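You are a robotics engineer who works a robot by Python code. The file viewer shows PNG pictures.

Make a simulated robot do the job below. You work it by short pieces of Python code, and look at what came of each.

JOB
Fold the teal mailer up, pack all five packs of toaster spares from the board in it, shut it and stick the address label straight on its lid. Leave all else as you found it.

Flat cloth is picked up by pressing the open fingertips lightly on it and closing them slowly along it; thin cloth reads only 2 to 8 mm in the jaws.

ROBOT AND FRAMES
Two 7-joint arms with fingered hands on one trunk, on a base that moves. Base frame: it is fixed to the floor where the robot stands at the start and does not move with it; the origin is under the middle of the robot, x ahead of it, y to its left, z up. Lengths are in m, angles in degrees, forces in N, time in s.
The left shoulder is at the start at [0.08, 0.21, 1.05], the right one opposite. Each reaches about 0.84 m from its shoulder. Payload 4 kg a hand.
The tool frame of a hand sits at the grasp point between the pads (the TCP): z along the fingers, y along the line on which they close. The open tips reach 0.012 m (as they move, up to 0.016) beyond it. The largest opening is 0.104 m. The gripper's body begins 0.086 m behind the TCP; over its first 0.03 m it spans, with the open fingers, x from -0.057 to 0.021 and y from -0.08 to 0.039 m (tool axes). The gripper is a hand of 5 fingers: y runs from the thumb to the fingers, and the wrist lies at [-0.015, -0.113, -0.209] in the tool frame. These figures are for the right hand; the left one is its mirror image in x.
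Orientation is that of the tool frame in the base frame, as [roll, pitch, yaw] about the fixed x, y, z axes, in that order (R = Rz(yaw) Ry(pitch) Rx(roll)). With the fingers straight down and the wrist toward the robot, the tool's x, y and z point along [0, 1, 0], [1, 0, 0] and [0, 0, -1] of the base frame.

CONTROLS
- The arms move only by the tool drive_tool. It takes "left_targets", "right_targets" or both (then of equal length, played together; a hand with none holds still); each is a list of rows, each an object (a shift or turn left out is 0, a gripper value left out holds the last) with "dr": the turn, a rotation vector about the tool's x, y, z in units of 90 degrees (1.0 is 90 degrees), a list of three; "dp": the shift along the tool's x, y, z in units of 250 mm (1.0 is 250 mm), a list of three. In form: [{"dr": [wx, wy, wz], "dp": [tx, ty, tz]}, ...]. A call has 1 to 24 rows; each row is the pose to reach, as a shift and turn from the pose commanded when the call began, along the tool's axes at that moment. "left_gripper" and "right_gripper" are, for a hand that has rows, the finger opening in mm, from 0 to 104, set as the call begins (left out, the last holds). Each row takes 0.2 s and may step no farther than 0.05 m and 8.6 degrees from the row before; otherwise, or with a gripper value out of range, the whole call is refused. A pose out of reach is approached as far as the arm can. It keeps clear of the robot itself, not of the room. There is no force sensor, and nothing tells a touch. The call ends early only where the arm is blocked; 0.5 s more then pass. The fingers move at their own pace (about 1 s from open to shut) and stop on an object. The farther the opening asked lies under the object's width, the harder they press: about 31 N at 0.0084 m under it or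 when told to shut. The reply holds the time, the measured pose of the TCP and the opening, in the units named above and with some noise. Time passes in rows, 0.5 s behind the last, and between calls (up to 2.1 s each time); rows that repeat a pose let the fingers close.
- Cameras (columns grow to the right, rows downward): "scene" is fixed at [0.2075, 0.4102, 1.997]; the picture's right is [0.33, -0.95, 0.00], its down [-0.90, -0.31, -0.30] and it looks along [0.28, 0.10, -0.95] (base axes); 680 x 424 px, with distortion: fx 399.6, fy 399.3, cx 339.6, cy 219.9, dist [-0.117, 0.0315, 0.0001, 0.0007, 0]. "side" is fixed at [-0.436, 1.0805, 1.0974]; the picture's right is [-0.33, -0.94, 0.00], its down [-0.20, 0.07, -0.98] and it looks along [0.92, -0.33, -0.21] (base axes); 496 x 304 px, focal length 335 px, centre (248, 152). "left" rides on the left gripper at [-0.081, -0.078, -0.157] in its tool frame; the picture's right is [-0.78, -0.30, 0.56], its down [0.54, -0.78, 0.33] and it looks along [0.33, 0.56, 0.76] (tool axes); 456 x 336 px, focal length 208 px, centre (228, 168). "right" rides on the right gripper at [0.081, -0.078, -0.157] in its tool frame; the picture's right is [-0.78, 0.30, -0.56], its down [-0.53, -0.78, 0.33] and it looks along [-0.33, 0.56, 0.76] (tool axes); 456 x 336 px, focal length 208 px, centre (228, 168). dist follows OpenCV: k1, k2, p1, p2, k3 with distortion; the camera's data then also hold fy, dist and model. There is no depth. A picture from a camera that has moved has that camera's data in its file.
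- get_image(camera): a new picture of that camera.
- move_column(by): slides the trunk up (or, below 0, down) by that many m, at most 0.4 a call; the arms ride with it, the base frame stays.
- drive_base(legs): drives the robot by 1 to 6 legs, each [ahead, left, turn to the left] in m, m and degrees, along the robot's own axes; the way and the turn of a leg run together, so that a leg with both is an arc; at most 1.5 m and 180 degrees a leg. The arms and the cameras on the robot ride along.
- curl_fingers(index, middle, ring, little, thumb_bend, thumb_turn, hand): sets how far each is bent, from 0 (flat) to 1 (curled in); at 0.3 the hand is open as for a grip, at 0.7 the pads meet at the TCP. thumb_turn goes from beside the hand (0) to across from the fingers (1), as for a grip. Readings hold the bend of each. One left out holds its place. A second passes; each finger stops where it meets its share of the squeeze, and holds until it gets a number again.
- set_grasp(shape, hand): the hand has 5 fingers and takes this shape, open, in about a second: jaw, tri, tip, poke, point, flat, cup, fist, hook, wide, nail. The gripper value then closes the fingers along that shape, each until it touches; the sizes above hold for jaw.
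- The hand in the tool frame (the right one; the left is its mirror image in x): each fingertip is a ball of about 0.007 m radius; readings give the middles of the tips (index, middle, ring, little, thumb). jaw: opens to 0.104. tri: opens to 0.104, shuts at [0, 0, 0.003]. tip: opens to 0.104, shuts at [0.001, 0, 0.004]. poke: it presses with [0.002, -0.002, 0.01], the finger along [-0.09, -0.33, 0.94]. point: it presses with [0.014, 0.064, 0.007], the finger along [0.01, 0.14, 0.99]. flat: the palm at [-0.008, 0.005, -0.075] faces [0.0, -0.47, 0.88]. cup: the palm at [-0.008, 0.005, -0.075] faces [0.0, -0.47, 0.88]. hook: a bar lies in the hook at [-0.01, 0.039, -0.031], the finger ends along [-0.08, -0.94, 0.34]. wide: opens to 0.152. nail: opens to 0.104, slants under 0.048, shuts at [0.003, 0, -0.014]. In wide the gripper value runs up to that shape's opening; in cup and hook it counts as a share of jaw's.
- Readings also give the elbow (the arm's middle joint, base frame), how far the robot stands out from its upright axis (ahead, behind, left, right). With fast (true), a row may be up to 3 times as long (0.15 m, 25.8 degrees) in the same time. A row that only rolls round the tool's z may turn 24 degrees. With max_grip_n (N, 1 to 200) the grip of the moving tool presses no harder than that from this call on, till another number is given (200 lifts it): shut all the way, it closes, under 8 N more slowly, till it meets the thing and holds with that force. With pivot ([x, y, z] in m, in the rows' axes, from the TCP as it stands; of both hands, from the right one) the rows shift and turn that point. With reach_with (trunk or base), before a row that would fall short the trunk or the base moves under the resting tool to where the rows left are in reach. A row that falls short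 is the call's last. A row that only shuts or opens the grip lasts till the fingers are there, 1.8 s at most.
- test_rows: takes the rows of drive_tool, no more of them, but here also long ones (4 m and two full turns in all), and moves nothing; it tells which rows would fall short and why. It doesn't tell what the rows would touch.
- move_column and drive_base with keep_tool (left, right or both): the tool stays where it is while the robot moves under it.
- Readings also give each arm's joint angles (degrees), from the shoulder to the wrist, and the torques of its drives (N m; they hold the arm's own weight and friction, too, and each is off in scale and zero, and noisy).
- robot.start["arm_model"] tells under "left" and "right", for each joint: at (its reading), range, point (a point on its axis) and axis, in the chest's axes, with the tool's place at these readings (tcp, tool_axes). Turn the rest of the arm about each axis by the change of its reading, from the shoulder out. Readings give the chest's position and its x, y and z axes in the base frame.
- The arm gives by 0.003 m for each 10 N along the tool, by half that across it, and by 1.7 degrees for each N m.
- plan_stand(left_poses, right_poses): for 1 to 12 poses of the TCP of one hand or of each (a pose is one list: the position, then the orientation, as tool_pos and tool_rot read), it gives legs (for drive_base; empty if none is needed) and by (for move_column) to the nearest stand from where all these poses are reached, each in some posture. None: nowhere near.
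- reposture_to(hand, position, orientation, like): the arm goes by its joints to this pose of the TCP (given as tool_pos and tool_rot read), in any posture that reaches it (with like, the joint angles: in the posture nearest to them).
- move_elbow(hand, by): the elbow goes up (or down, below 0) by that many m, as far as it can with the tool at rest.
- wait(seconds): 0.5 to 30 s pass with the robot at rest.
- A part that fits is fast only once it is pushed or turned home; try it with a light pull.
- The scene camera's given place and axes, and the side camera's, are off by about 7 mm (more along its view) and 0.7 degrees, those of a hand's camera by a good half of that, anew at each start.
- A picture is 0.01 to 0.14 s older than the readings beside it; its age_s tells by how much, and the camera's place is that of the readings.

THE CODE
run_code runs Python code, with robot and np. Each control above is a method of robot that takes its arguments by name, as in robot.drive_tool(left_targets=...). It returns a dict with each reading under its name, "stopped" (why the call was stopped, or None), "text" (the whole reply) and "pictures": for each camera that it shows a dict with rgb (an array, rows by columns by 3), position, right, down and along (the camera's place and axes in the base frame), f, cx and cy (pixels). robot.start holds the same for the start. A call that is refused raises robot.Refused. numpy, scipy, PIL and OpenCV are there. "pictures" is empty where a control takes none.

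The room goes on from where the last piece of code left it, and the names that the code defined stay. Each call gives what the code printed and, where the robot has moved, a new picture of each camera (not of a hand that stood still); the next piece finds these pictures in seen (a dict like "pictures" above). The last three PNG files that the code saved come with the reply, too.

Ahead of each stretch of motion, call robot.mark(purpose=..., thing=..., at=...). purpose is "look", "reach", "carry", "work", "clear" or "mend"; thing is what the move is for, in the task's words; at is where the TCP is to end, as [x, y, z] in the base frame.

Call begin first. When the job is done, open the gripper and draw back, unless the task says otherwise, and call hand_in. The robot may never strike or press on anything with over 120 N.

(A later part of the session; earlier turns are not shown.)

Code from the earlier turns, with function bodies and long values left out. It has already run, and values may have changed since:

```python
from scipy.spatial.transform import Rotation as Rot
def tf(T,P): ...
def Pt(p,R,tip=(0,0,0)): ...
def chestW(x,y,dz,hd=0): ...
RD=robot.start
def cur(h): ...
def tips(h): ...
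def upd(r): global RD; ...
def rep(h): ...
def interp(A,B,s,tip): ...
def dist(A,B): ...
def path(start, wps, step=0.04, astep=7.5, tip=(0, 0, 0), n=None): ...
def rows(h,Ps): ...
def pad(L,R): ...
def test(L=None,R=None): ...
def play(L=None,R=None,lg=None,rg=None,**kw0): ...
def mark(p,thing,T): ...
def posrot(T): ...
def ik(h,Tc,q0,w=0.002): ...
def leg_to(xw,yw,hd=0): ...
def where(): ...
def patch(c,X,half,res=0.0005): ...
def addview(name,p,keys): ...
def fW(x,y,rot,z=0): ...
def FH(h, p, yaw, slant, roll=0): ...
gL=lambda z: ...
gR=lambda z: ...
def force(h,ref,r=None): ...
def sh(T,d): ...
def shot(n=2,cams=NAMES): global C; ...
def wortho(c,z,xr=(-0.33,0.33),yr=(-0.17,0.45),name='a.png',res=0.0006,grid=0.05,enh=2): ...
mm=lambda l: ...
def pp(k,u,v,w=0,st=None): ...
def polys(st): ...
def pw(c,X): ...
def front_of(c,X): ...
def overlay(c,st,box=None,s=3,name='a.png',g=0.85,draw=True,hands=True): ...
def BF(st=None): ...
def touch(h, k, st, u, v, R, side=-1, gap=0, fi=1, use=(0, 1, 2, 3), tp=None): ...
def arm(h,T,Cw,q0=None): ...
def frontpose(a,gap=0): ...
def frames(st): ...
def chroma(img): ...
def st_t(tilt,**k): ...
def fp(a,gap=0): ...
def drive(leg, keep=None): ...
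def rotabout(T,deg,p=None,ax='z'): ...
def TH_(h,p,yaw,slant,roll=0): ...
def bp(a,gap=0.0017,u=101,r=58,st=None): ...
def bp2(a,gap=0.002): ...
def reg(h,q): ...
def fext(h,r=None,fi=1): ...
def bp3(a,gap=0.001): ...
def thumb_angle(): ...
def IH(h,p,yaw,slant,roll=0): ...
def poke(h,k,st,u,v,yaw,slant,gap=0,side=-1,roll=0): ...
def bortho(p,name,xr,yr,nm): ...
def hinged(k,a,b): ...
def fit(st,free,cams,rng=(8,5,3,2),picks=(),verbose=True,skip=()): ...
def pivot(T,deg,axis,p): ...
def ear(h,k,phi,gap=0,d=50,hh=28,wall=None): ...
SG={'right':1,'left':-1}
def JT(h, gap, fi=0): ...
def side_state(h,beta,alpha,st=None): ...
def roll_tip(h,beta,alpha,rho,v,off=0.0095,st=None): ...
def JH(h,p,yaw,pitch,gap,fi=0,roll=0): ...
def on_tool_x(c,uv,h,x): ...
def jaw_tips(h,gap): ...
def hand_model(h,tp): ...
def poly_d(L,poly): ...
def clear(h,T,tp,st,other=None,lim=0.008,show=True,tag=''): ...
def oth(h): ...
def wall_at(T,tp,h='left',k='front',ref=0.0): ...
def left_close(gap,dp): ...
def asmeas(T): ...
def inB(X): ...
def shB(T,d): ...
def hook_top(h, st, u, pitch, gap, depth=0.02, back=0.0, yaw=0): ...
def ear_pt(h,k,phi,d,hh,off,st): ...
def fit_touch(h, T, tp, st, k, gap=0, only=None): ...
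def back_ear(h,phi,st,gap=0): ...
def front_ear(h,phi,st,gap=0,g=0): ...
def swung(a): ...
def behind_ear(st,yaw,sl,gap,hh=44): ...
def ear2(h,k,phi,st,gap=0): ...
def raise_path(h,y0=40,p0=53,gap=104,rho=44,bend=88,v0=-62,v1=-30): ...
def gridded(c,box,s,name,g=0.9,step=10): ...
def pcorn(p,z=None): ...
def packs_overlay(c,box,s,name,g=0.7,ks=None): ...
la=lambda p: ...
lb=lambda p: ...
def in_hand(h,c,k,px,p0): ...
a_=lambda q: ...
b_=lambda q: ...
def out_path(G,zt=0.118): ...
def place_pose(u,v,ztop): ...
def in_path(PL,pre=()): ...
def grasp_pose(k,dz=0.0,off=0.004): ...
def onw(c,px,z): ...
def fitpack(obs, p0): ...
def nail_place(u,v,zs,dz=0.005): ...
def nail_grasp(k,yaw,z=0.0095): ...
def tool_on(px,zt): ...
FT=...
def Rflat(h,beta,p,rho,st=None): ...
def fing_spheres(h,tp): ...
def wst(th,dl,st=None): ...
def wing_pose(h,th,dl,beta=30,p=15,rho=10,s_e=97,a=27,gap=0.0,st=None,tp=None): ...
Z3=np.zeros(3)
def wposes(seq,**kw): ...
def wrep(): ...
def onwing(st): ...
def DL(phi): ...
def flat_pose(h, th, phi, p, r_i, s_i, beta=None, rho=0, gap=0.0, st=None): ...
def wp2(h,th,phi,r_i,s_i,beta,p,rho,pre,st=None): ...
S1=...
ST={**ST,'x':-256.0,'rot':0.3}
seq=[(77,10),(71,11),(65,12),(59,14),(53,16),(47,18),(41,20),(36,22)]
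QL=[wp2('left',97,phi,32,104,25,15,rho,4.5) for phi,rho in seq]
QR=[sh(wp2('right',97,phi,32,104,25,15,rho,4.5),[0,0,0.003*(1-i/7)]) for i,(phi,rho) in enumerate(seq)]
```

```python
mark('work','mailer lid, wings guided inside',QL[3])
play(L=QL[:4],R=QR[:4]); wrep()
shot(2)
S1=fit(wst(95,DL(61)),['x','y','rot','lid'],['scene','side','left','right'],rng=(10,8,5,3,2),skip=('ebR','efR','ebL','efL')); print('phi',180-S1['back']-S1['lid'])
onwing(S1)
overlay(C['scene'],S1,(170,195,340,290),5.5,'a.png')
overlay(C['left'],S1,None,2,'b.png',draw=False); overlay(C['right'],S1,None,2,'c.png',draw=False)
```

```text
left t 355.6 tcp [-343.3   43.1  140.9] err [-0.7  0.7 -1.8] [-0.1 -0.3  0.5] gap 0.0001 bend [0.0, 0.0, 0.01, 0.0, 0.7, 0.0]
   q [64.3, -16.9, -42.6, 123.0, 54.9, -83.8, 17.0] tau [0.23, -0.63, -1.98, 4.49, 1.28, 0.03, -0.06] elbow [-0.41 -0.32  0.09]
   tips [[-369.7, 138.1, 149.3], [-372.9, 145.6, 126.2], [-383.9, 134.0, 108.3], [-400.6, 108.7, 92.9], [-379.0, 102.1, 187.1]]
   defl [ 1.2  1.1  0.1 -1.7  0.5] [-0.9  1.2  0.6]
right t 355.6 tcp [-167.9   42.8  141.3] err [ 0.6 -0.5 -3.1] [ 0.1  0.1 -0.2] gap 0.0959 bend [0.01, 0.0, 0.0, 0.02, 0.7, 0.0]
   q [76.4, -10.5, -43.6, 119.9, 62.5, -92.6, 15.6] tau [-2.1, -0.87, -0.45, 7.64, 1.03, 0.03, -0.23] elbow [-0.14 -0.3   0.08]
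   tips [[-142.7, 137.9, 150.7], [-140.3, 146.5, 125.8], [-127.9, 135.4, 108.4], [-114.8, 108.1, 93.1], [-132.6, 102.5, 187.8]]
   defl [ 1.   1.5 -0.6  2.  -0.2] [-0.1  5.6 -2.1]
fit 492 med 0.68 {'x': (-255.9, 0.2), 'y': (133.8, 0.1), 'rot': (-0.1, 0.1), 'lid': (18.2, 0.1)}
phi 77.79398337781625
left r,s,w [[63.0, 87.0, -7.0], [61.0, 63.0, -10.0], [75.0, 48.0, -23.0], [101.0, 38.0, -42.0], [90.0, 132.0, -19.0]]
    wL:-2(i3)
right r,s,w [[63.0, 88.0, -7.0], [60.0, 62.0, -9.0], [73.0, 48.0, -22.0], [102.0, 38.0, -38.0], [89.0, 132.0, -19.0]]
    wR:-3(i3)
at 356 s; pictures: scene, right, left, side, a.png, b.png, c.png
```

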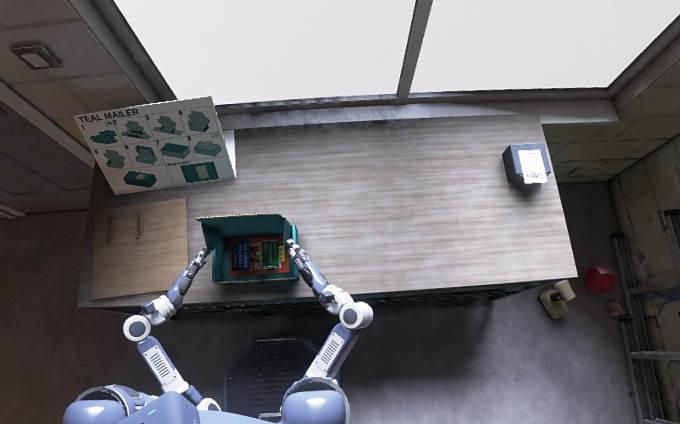

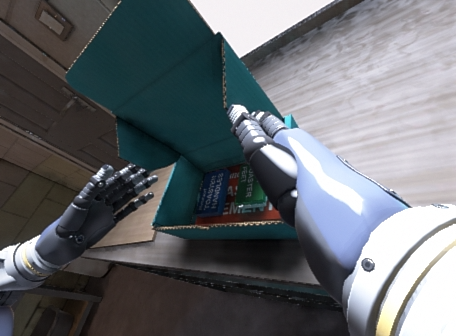

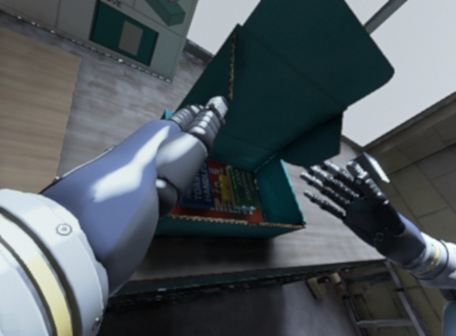

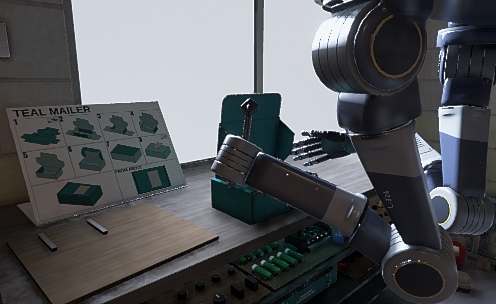

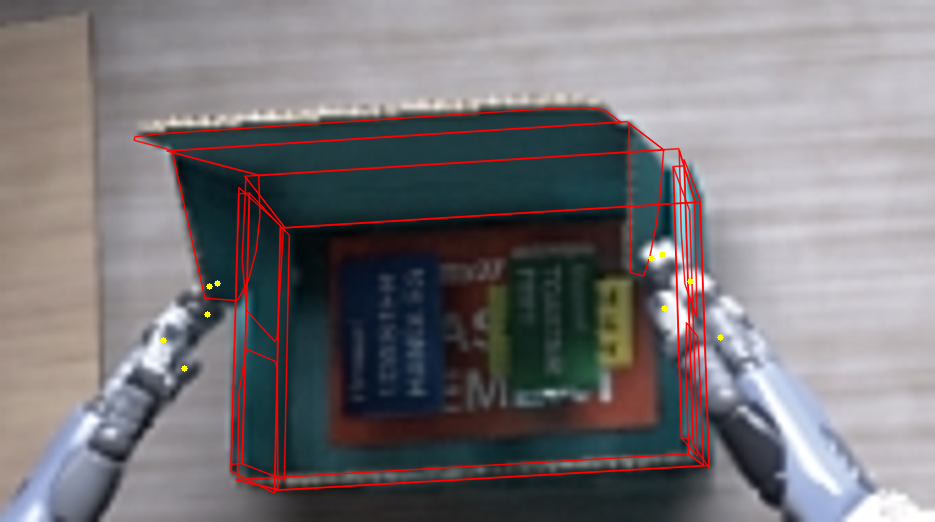

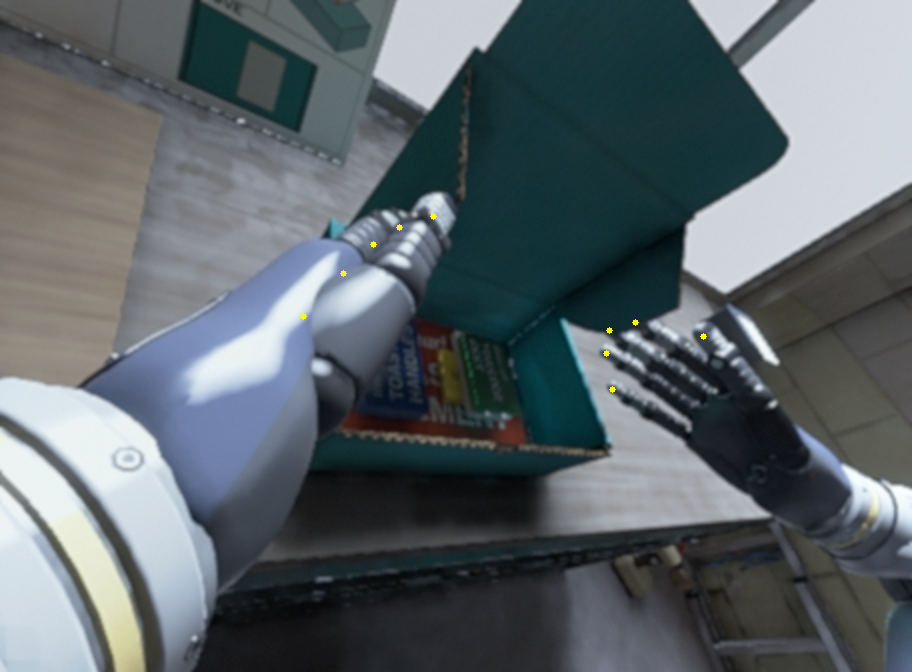

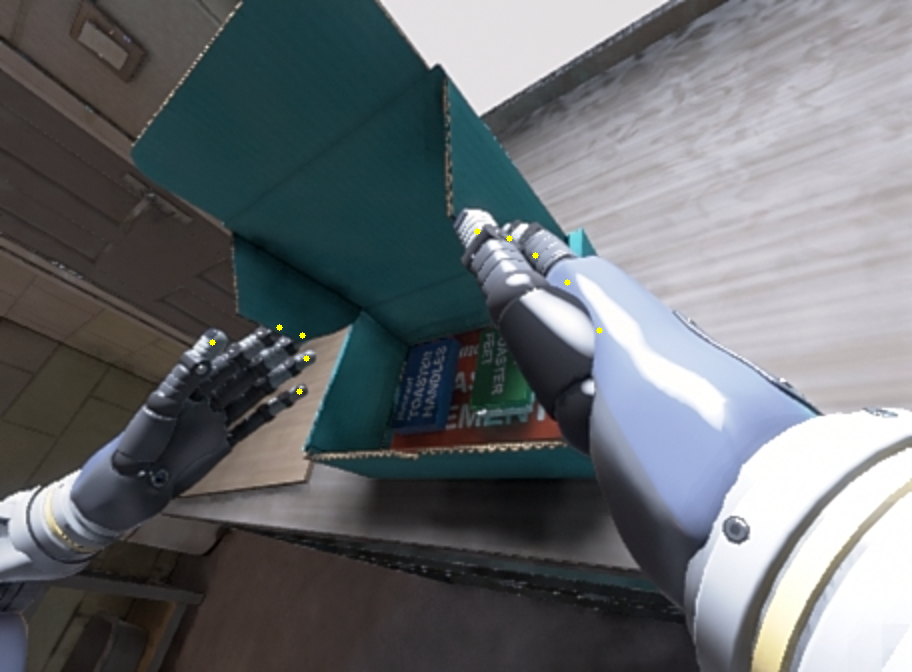

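```python
shot(8)
gridded(C['right'],(135,135,205,205),13,'a.png',g=0.55,step=5)
gridded(C['left'],(255,130,325,200),13,'b.png',g=0.55,step=5)
gridded(C['scene'],(195,205,305,260),8.5,'c.png',g=0.6,step=5)
for h in('left','right'): print(fext(h))
```

```text
[-0.9  1.2  0.6]
[-0.1  5.6 -2.1]
at 356 s; pictures: a.png, b.png, c.png
```

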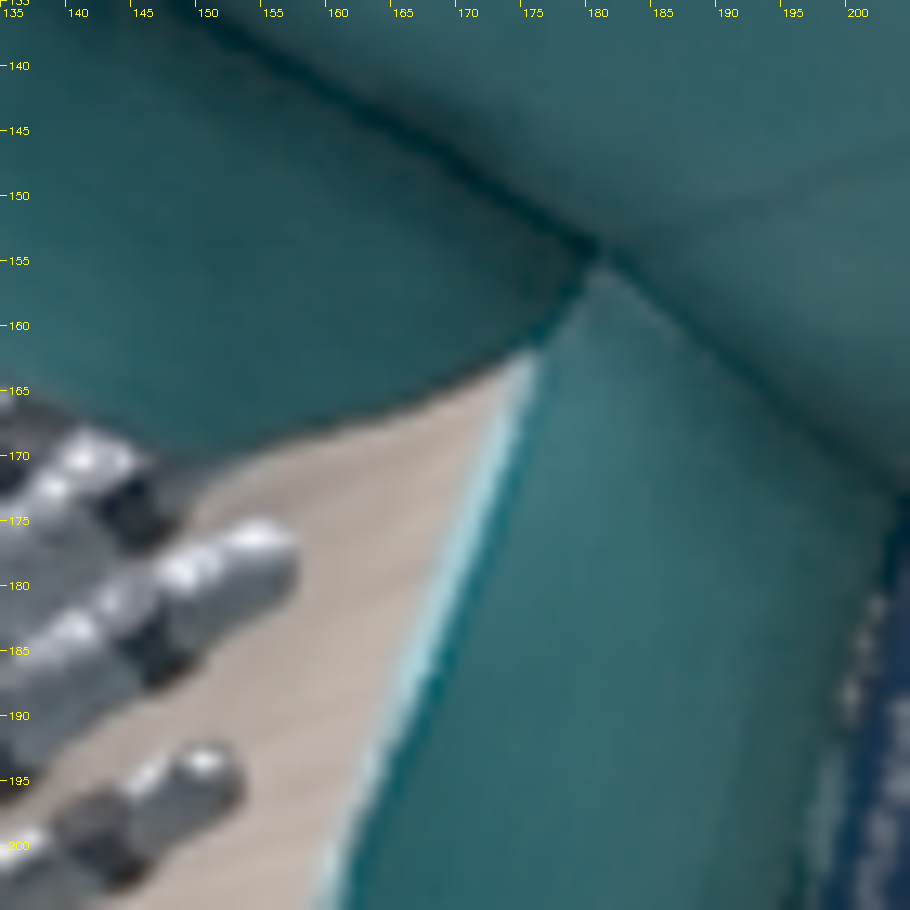

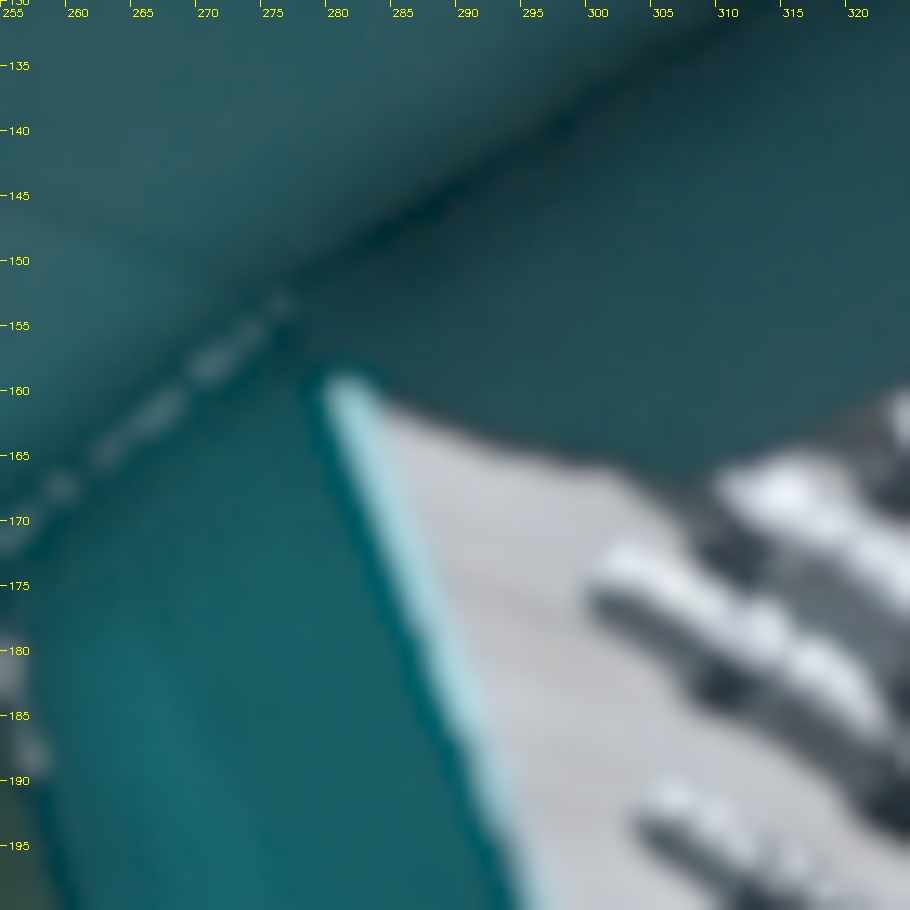

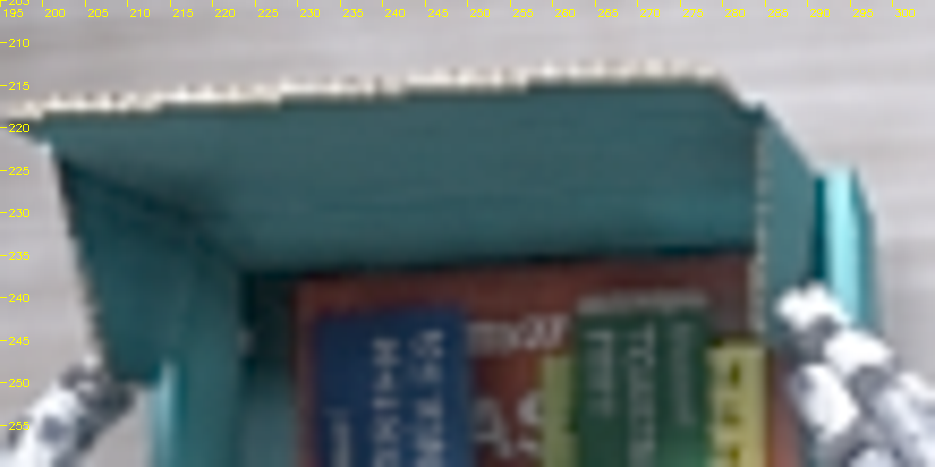

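```python
def axes(k,st):
    F=frames(st)[k]; return F[:3,0],F[:3,1],-F[:3,2]      # u, s, outward normal
def Ryz(y,z):
    y=y/np.linalg.norm(y); z=z-y*(z@y); z/=np.linalg.norm(z); return np.c_[np.cross(y,z),y,z]
def lst(phi,th=None,tt=None,st=None):
    s=dict(st or ST); s['lid']=180-s['back']-phi
    if th is not None: s['wL']=s['wR']=th
    if tt is not None: s['tuck']=tt
    return s
def tuck_pinch(phi,tt,al=30,u=82,rho=47,st=None,th=50):
    s=lst(phi,th,tt,st); eu,es,eb=axes('tuck',s); a=np.radians(al)
    return Pt(pp('tuck',u,305+rho,0,s),Ryz(eb,-(np.cos(a)*eu+np.sin(a)*es))),s
GAPC=52
def corner(h,phi,th,phiR=None,r=46,s_t=106,ds=24,da=27,al=0,st=None,tt=40):
    sg=SG[h]; k='wR' if sg>0 else 'wL'; s=lst(phi,th,tt,st); eu,es,eb=axes('lid',lst(phi if phiR is None else phiR,th,tt,st)); ea=sg*eu
    R=Ryz(-da*ea+ds*es+55*eb,-(np.cos(np.radians(al))*ea+np.sin(np.radians(al))*es)); tp=jaw_tips(h,GAPC)
    return Pt(pp(k,sg*(112+r),154.5+s_t,-9.5,s),R,tp[4]+[0,0,0.002]),s
CW=chestW(-0.2794,-0.3456,0.083,0.63)
qq=np.array(RD['right_joint angles'])
for phi,tt in((85,0),(81,30),(80,60),(80,95)):
    T,s=tuck_pinch(phi,tt); clear('right',T,jaw_tips('right',3),s,None,0.025,True,f'pinch {tt}'); qq=arm('right',T,CW,qq)
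for h in('left','right'):
    qq=np.array(RD[h+'_joint angles'])
    for phi,th in((82,50),(80,95),(60,95),(45,95),(35,92)):
        T,s=corner(h,phi,th); X=tf(np.linalg.inv(frames(s)['lid']),tf(T,jaw_tips(h,GAPC)))*1000
        clear(h,T,jaw_tips(h,GAPC),s,None,0.02,True,f'{h} {phi} {th} index u,s,w {np.round(X[0]-[0,154.5,0])} mid {np.round(X[1]-[0,154.5,0])}'); qq=arm(h,T,CW,qq)
```

```text
pinch 0 lid:9(l3) tuck:-3(m3) wR:17(l3)
right [ 54.  55. -58.  99.  81. -56.  43.] 0.0 elbow [ 0.13 -0.14  0.19] wrist [0.01 0.08 0.36]
pinch 30 lid:9(l3) tuck:-3(m3) wR:17(l3)
right [ 58.  22. -50. 108.  85. -49.  -8.] 0.0 elbow [ 0.02 -0.22  0.09] wrist [0.02 0.02 0.26]
pinch 60 lid:9(l3) tuck:-3(m3) wR:16(l3)
right [ 55.  10. -43.  97. 118. -57. -70.] 0.0 elbow [-0.03 -0.26  0.07] wrist [0.02 0.03 0.17]
pinch 95 lid:9(l3) tuck:-3(m3) wR:10(l3)
right [  32.   18.  -26.   70.  141.  -85. -118.] 0.0 elbow [-0.02 -0.21  0.08] wrist [0.01 0.09 0.08]
left 82 50 index u,s,w [-123.  136.  -24.] mid [-123.  120.  -31.] lid:15(i3) wL:0(t3)
left [ 33.  47. -38.  50. 124. -84. -32.] 0.0 elbow [-0.61 -0.1   0.16] wrist [-0.63  0.19  0.17]
left 80 95 index u,s,w [-91. 136.  -6.] mid [-91. 120. -13.] lid:-4(i3) tuck:8(i3) wL:1(t3)
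left [ 34.  41. -41.  59. 122. -80. -32.] 0.0 elbow [-0.61 -0.12  0.14] wrist [-0.6   0.17  0.17]
left 60 95 index u,s,w [-91. 136.  -6.] mid [-91. 120. -13.] lid:-4(i3) tuck:8(i3) wL:1(t3)
left [ 39.  36. -44.  65. 124. -83. -52.] 0.0 elbow [-0.6  -0.15  0.12] wrist [-0.6   0.15  0.15]
left 45 95 index u,s,w [-91. 136.  -6.] mid [-91. 120. -13.] lid:-4(i3) tuck:8(i3) wL:1(t3)
left [ 43.  33. -47.  66. 125. -86. -70.] 0.0 elbow [-0.6  -0.17  0.11] wrist [-0.6   0.13  0.13]
left 35 92 index u,s,w [-94. 136.  -7.] mid [-94. 120. -14.] lid:-4(i3) tuck:8(i3) efL:16(t3) wL:1(t3) oL:13(t3) sL:13(t3) iL:13(t3)
left [ 45.  32. -50.  65. 126. -90. -82.] 0.0 elbow [-0.6  -0.18  0.11] wrist [-0.6   0.12  0.11]
right 82 50 index u,s,w [123. 136. -24.] mid [123. 120. -31.] lid:15(i3) wR:0(t3)
right [ 38.  50. -39.  45. 125. -90. -33.] 0.0 elbow [ 0.07 -0.1   0.17] wrist [0.12 0.2  0.17]
right 80 95 index u,s,w [ 91. 136.  -6.] mid [ 91. 120. -13.] lid:-4(i3) tuck:8(i3) wR:1(t3)
right [ 40.  44. -42.  55. 124. -86. -32.] 0.0 elbow [ 0.07 -0.12  0.15] wrist [0.09 0.18 0.17]
right 60 95 index u,s,w [ 91. 136.  -6.] mid [ 91. 120. -13.] lid:-4(i3) tuck:8(i3) wR:1(t3)
right [ 45.  39. -46.  61. 127. -89. -53.] 0.0 elbow [ 0.07 -0.15  0.13] wrist [0.09 0.15 0.15]
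right 45 95 index u,s,w [ 91. 136.  -6.] mid [ 91. 120. -13.] lid:-4(i3) tuck:8(i3) wR:1(t3)
right [ 49.  36. -49.  62. 128. -92. -70.] 0.0 elbow [ 0.07 -0.17  0.12] wrist [0.09 0.13 0.13]
right 35 92 index u,s,w [ 94. 136.  -7.] mid [ 94. 120. -14.] lid:-4(i3) tuck:8(i3) efR:16(t3) wR:1(t3) oR:13(t3) sR:13(t3) iR:13(t3)
right [ 51.  35. -52.  61. 129. -95. -82.] 0.0 elbow [ 0.07 -0.17  0.12] wrist [0.09 0.13 0.11]
at 356 s; pictures: none, as the robot has not moved
```

```python
ST={**ST,'y':134.5,'rot':0.0}
S0=lst(85,48,0)
TP0,_=tuck_pinch(85,0); PR=sh(TP0,-TP0[:3,2]*0.065)
CL0,_=corner('left',84,48); PLp=sh(CL0,-CL0[:3,2]*0.045)
oR=shB(cur('right'),[62,6,6]); oL=shB(cur('left'),[-62,6,6])
mR=interp(oR,PR,0.5,Z3); mR=shB(mR,[35,0,5]); mL=shB(interp(oL,PLp,0.5,Z3),[-30,-5,0])
QR=path(cur('right'),[oR],n=3)+path(oR,[mR,PR],n=9); QL=path(cur('left'),[oL],n=3)+path(oL,[mL,PLp],n=9)
for i,(TL,TR) in enumerate(zip(QL,QR)):
    clear('left',TL,FT['left'],S0,None,0.02,True,f'{i} L'); clear('right',TR,FT['right'],S0,None,0.02,True,f'{i} R')
clear('left',PLp,jaw_tips('left',104),S0,None,0.05,True,'jaw L'); clear('right',PR,jaw_tips('right',104),S0,None,0.05,True,'jaw R')
for Q,h in((QL,'left'),(QR,'right')):
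    Q0=[cur(h)]+Q
    print([(round(np.linalg.norm(a[:3,3]-b[:3,3])*1000),round(np.degrees(Rot.from_matrix(a[:3,:3].T@b[:3,:3]).magnitude()),1)) for a,b in zip(Q0[:-1],Q0[1:])])
test(L=QL,R=QR)
```

```text
0 L wL:17(m3)
0 R wR:16(m3)
1 L wL:3(m3)
1 R wR:2(m3)
2 L wL:11(i3)
2 R wR:10(i3)
3 L wL:12(i3)
3 R wR:13(i3)
4 L 
4 R 
5 L 
5 R 
6 L 
6 R 
7 L 
7 R 
8 L 
8 R 
9 L 
9 R 
10 L 
10 R 
11 L 
11 R 
jaw L wL:37(t3)
jaw R 
[(21, np.float64(0.0)), (21, np.float64(0.0)), (21, np.float64(0.0)), (22, np.float64(5.2)), (22, np.float64(5.2)), (22, np.float64(5.2)), (22, np.float64(5.2)), (21, np.float64(5.2)), (22, np.float64(5.2)), (22, np.float64(5.2)), (22, np.float64(5.2)), (22, np.float64(5.2))]
[(21, np.float64(0.0)), (21, np.float64(0.0)), (21, np.float64(0.0)), (25, np.float64(1.7)), (25, np.float64(1.7)), (25, np.float64(1.7)), (25, np.float64(1.7)), (24, np.float64(1.8)), (25, np.float64(1.8)), (25, np.float64(1.8)), (25, np.float64(1.8)), (25, np.float64(1.8))]
every row is in reach
left fingertips at the last pose, as now bent (base frame): [[0.466, 0.971, 1.022], [0.485, 0.97, 1.006], [0.487, 0.98, 0.984], [0.478, 0.997, 0.957], [0.417, 0.991, 1.033]]
right fingertips at the last pose, as now bent (base frame): [[0.58, 0.674, 1.093], [0.595, 0.673, 1.071], [0.595, 0.656, 1.055], [0.582, 0.63, 1.038], [0.545, 0.653, 1.125]]
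at 356 s; pictures: scene, side
```

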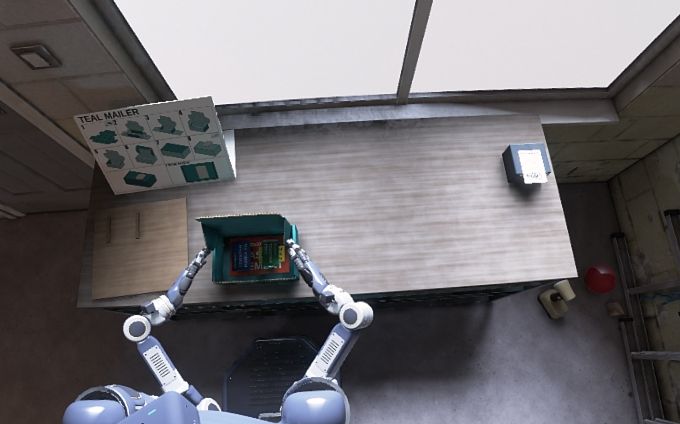

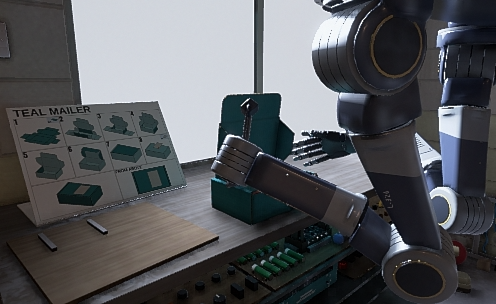

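```python
oR=shB(cur('right'),[74,4,6]); oL=shB(cur('left'),[-74,4,6])
mR=shB(interp(oR,PR,0.5,Z3),[32,0,5]); mL=shB(interp(oL,PLp,0.5,Z3),[-30,-5,0])
QR=path(cur('right'),[oR],n=3)+path(oR,[mR,PR],n=7); QL=path(cur('left'),[oL],n=3)+path(oL,[mL,PLp],n=7)
mark('reach','tuck flap of the mailer lid',PR)
play(L=QL,R=QR)
upd(robot.set_grasp(shape='jaw',hand='right')); upd(robot.set_grasp(shape='jaw',hand='left'))
rep('left'); rep('right')
shot(3)
SK=('ebR','efR','ebL','efL')
S1=fit(S0,['x','y','rot','lid','wL','wR'],['scene','side','left','right'],rng=(12,8,5,3,2),skip=SK)
S1=fit(S1,['x','y','rot','lid','wL','wR','back','front','tuck'],['scene','side','left','right'],rng=(3,2),skip=SK); print('phi',180-S1['back']-S1['lid'])
overlay(C['scene'],S1,(150,165,340,295),5,'a.png')
overlay(C['left'],S1,None,2,'b.png'); overlay(C['right'],S1,None,2,'c.png')
```

```text
left t 360.7 tcp [-437.9  226.4  203.6] err [-0.   1.8 -1.6] [-0.1 -0.1  0.1] gap 0.0976 bend [0.3, 0.29, 0.28, 0.24, 0.32, 0.92]
   q [31.4, 52.4, -30.9, 40.0, 120.4, -91.3, -30.7] tau [0.37, 14.76, 2.02, 4.62, 1.31, -0.23, 0.05] elbow [-0.62 -0.08  0.17]
   tips [[-411.7, 269.1, 234.8], [-409.1, 278.4, 220.2], [-413.1, 291.0, 207.5], [-433.2, 305.2, 196.2], [-455.3, 180.6, 186.5]]
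right t 360.7 tcp [-116.   201.8  303.1] err [ 1.7  2.6 -3.7] [-0.1 -0.   0. ] gap 0.1022 bend [0.31, 0.3, 0.3, 0.31, 0.3, 0.97]
   q [49.9, 51.2, -37.7, 95.9, 80.7, -73.4, 36.3] tau [-0.89, 8.27, 3.18, 4.65, 0.51, 0.93, -0.19] elbow [ 0.11 -0.13  0.17]
   tips [[-121.9, 258.7, 311.7], [-114.1, 261.1, 296.8], [-102.5, 263.3, 285.1], [-78.1, 261.2, 280.4], [-117.2, 143.0, 297.0]]
fit 450 med 0.53 {'x': (-255.1, 0.2), 'y': (130.2, 0.2), 'rot': (-0.0, 0.1), 'lid': (10.6, 0.1), 'wL': (52.3, 0.5), 'wR': (52.1, 0.6)}
fit 480 med 0.57 {'x': (-255.5, 0.2), 'y': (131.4, 0.2), 'rot': (-0.2, 0.1), 'lid': (4.9, 0.5), 'wL': (50.8, 0.4), 'wR': (50.2, 0.5), 'back': (88.2, 0.3), 'front': (83.4, 0.5), 'tuck': (1.5, 0.5)}
phi 86.94609834662896
at 361 s; pictures: scene, right, left, side, a.png, b.png, c.png
```

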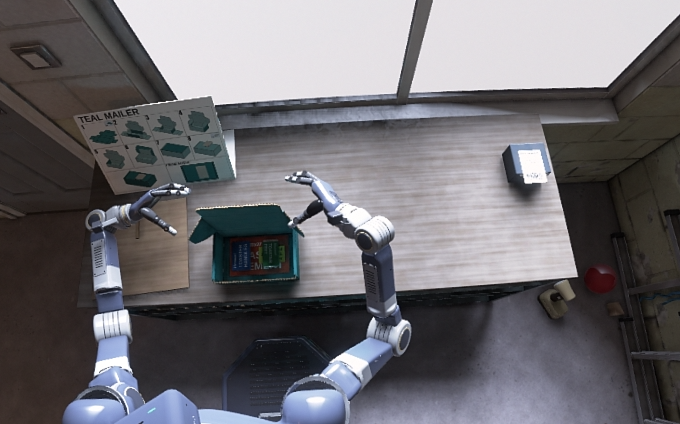

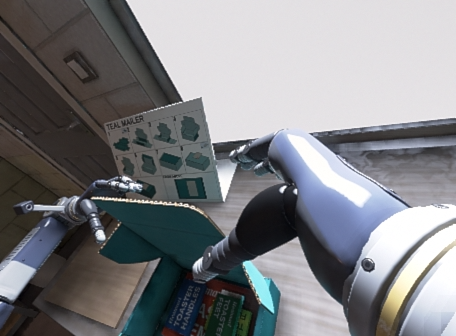

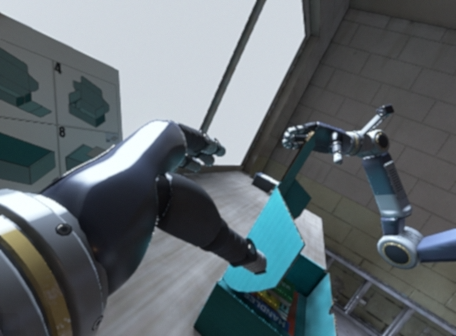

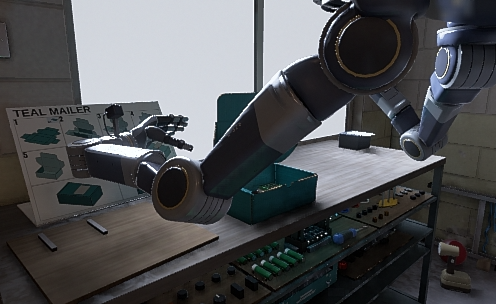

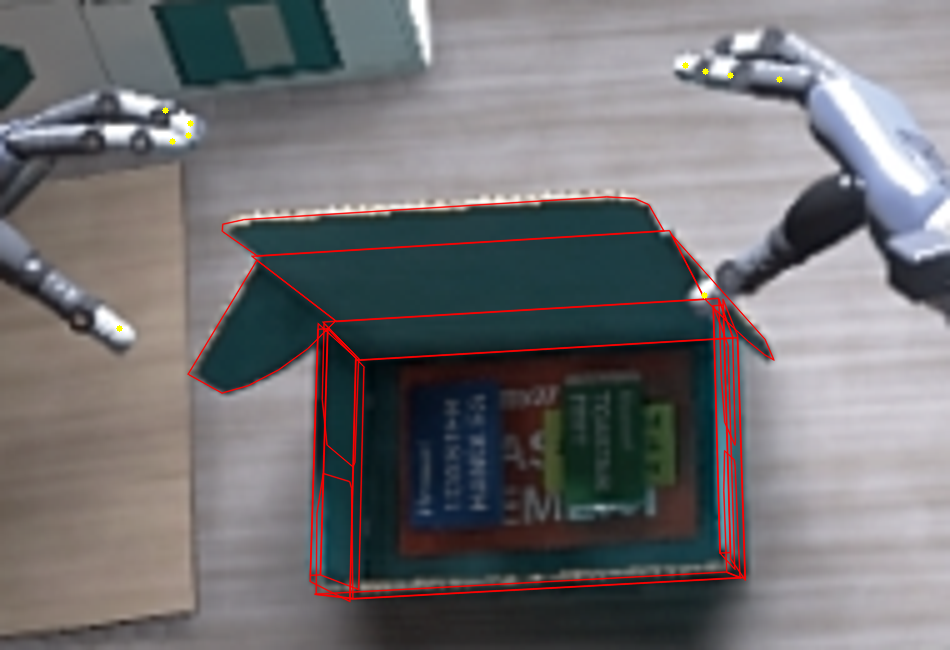

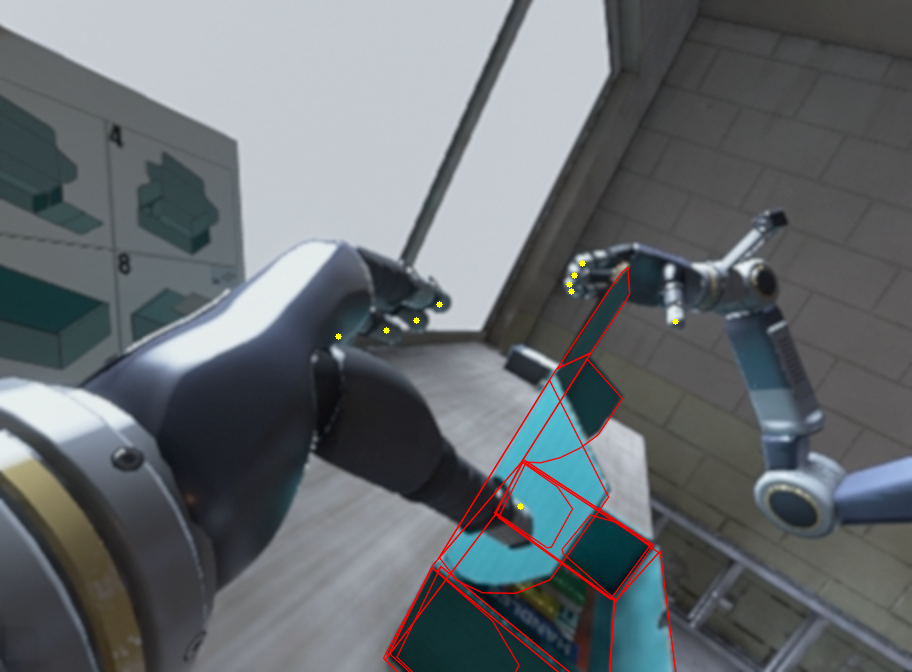

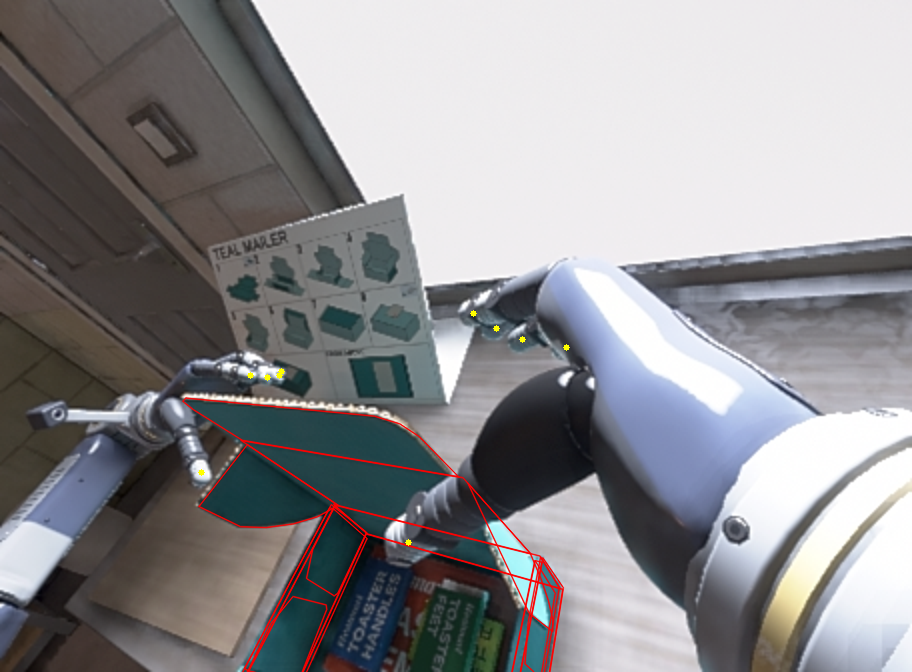

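```python
ST=dict(S1)
phi0=180-ST['back']-ST['lid']
OFF=np.array([-0.0015,-0.002,0.003])
TP0,s=tuck_pinch(phi0,1.5); TP0=sh(TP0,OFF)
mark('reach','tuck flap of the mailer lid',TP0)
play(R=path(cur('right'),[TP0],n=4),rg=34,max_grip_n=30)
play(R=[TP0],rg=0); rep('right'); print(fext('right'))
seq=list(zip(np.linspace(phi0,84,14)[1:],np.linspace(1.5,89,14)[1:]))
QR=[sh(tuck_pinch(p,t)[0],OFF-[0,0,0.0015*min(1,i/3)]) for i,(p,t) in enumerate(seq)]
test(R=QR); print(RD['right_finger_gap'])
shot(2); overlay(C['left'],ST,(240,100,380,240),6,'b.png'); overlay(C['right'],ST,None,2,'c.png')
```

```text
right t 364.9 tcp [-173.3  198.3  274.4] err [ 1.4  1.8 -3.8] [-0.1 -0.1  0.2] gap 0.0 bend [0.7, 0.7, 0.71, 0.71, 0.71, 1.0]
   q [46.3, 46.2, -43.2, 100.9, 72.6, -67.7, 41.3] tau [-0.69, 7.17, 3.24, 5.9, 0.56, 1.07, -0.08] elbow [ 0.09 -0.13  0.15]
   tips [[-179.3, 204.8, 276.7], [-171.7, 205.0, 264.2], [-159.6, 205.4, 251.3], [-141.0, 204.6, 244.0], [-176.8, 192.5, 274.1]]
[ 0.3  3.6 -0.8]
every row is in reach
right fingertips at the last pose, as now bent (base frame): [[0.413, 0.688, 0.987], [0.427, 0.686, 0.988], [0.444, 0.68, 0.988], [0.458, 0.666, 0.987], [0.417, 0.686, 0.976]]
0.0
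at 369 s; pictures: scene, right, left, side, b.png, c.png
```

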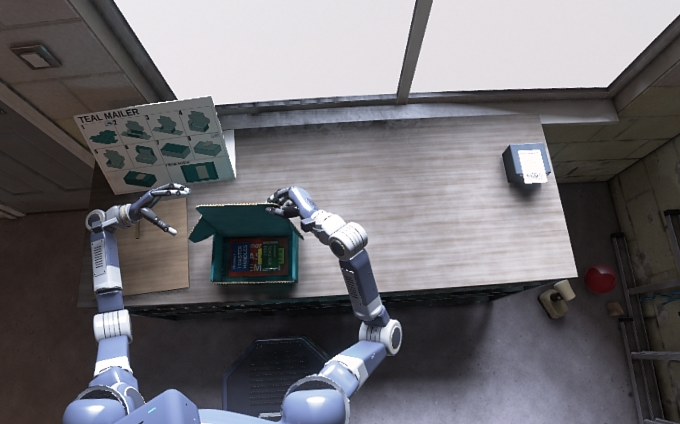

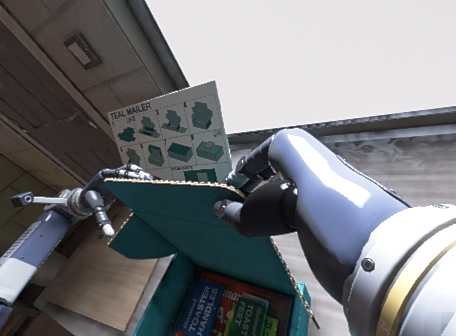

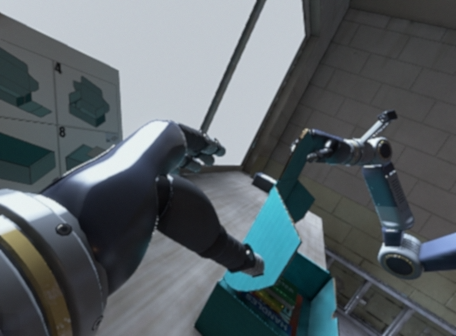

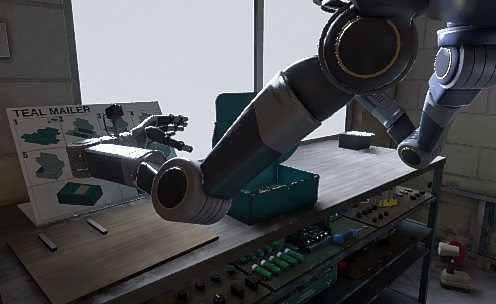

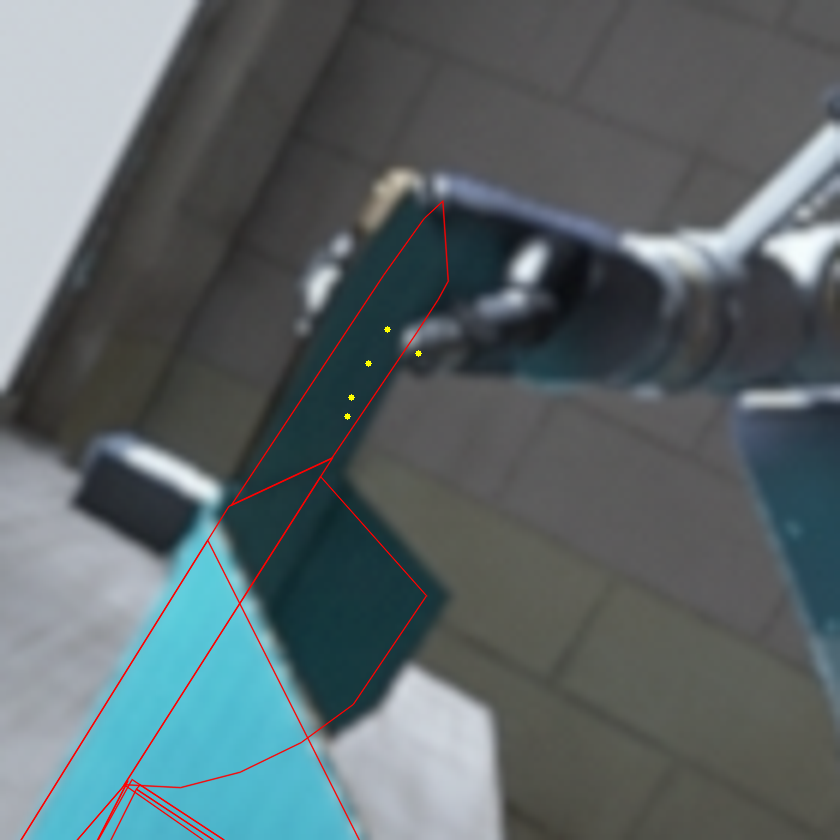

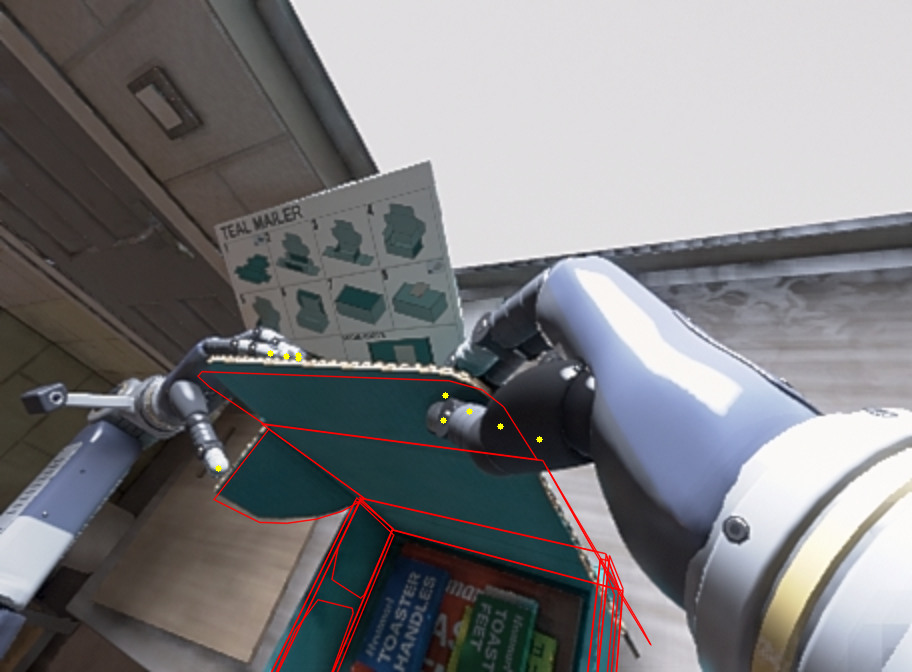

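```python
S1=fit(ST,['x','y','rot','lid','tuck','tilt'],['scene','side','left','right'],rng=(8,5,3,2),skip=SK); print('phi',180-S1['back']-S1['lid'])
S1b=fit(ST,['x','y','rot','lid','tuck'],['scene','side','left','right'],rng=(8,5,3,2),skip=SK); print('phi',180-S1b['back']-S1b['lid'])
print(np.round(tf(np.linalg.inv(frames(S1b)['tuck']),tips('right'))*1000-[0,305,0],1))
overlay(C['scene'],S1b,(150,165,340,295),5,'a.png')
overlay(C['left'],S1b,(170,100,380,336),4,'b.png'); overlay(C['side'],S1b,(190,80,340,235),5,'c.png')
```

```text
fit 463 med 0.63 {'x': (-257.6, 0.2), 'y': (127.9, 0.3), 'rot': (-2.4, 0.1), 'lid': (2.9, 0.3), 'tuck': (-1.9, 0.5), 'tilt': (0.8, 0.2)}
phi 88.9567421135929
fit 446 med 0.57 {'x': (-257.8, 0.2), 'y': (126.9, 0.2), 'rot': (-2.3, 0.1), 'lid': (3.6, 0.1), 'tuck': (-2.1, 0.5)}
phi 88.26434599967627
[[ 75.2  48.3  -6. ]
 [ 82.9  35.7  -6.6]
 [ 94.9  22.8  -7.6]
 [113.6  15.5  -7.5]
 [ 78.3  45.6   6.1]]
at 369 s; pictures: a.png, b.png, c.png
```

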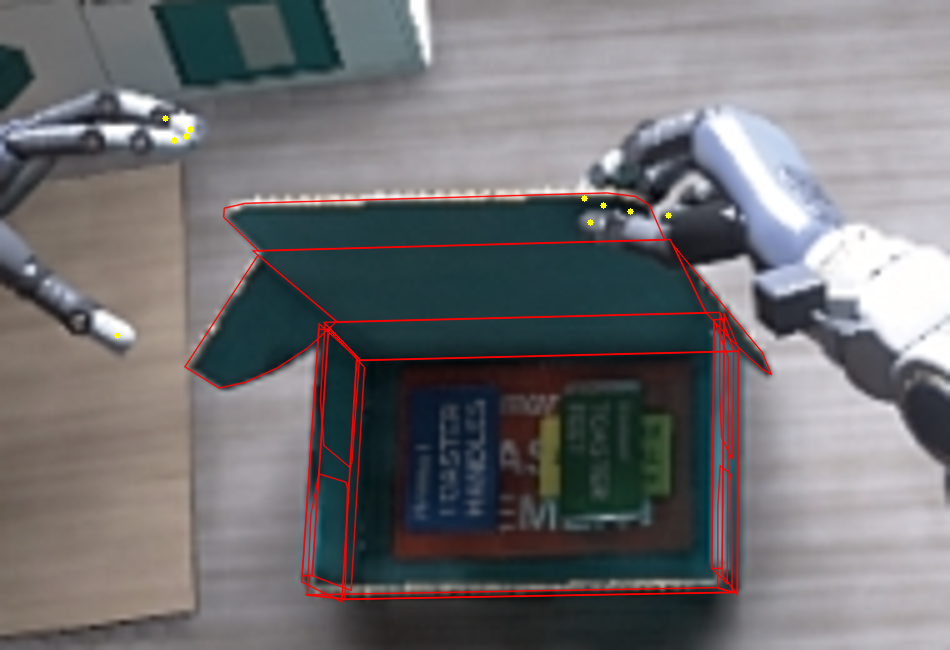

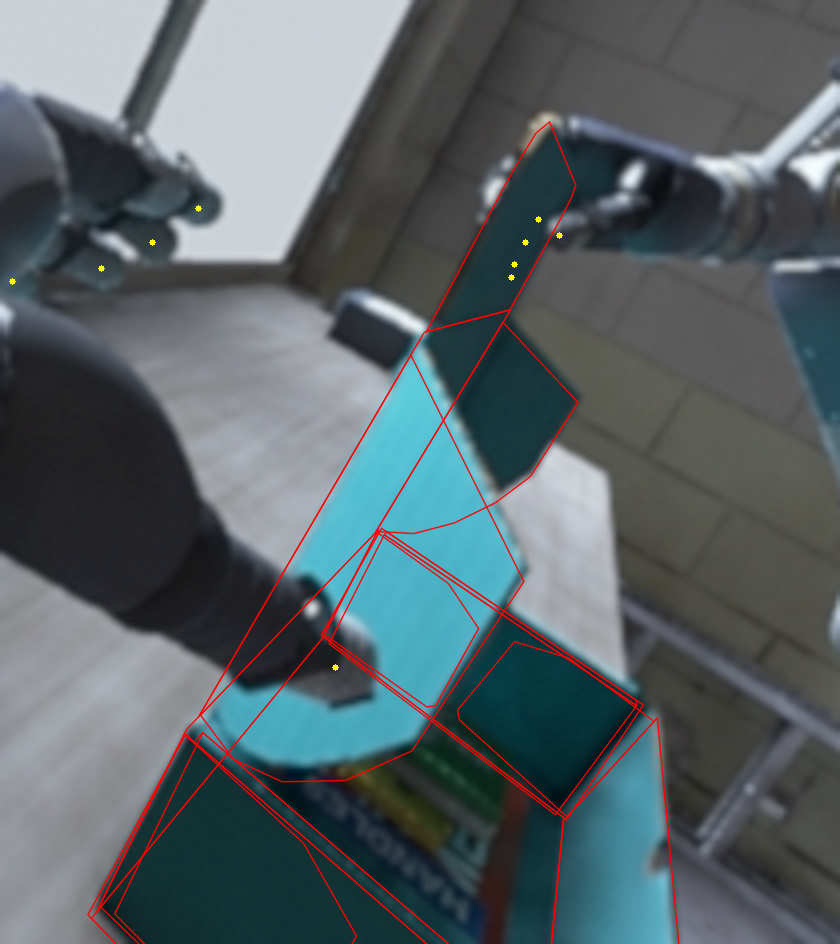

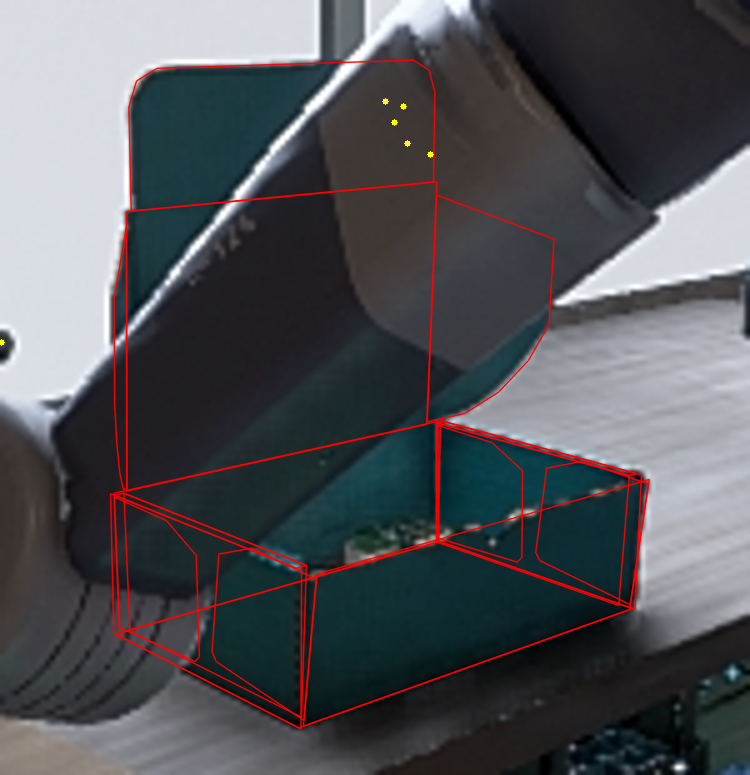

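```python
ST=dict(S1b); phi0=180-ST['back']-ST['lid']; c0=cur('right'); G0=np.linalg.inv(frames(ST)['tuck'])@c0
def tk(phi,tt): return frames(lst(phi,None,tt))['tuck']@G0
seq=list(zip(np.linspace(phi0,87,14)[1:],np.linspace(ST['tuck'],94,14)[1:]))
QR=[sh(tk(p,t),[0,0,-0.0015*min(1,(i+1)/3)]) for i,(p,t) in enumerate(seq)]
clear('right',QR[-1],jaw_tips('right',3),lst(87,None,94),None,0.06,True,'end')
mark('work','tuck flap of the mailer lid',QR[-1])
play(R=QR); rep('right'); print(fext('right'))
shot(2)
S1=fit(lst(86,None,85),['x','y','rot','lid','tuck','tilt'],['scene','side','left','right'],rng=(12,8,5,3,2),skip=SK); print('phi',180-S1['back']-S1['lid'])
overlay(C['scene'],S1,(150,165,340,295),5,'a.png')
overlay(C['left'],S1,(170,100,380,336),4,'b.png'); overlay(C['right'],S1,None,2,'c.png')
```

```text
end front:54(cam) lid:13(l3) tuck:-6(i3) efR:55(cam) wR:11(palm) oR:54(cam) sR:56(cam) table:46(wrist)
right t 373.1 tcp [-173.2  143.6  222.4] err [ 3.6 -2.3  3.7] [ 1.1  0.1 -0.6] gap 0.0 bend [0.63, 0.67, 0.7, 0.71, 0.72, 1.0]
   q [44.5, 15.2, -38.2, 77.9, 141.3, -78.3, -116.8] tau [-1.29, 2.31, 0.23, 0.36, -1.73, 0.69, 0.01] elbow [-0.02 -0.23  0.08]
   tips [[-182.4, 138.7, 234.9], [-173.0, 152.3, 235.1], [-159.1, 165.8, 235.8], [-139.7, 171.1, 234.2], [-177.6, 139.3, 224.0]]
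[ 1.7 -2.1 13.1]
fit 446 med 0.56 {'x': (-255.4, 0.3), 'y': (134.3, 0.3), 'rot': (-2.8, 0.1), 'lid': (6.1, 0.2), 'tuck': (84.2, 0.3), 'tilt': (3.1, 0.1)}
phi 85.75999545562699
at 377 s; pictures: scene, right, side, a.png, b.png, c.png
```

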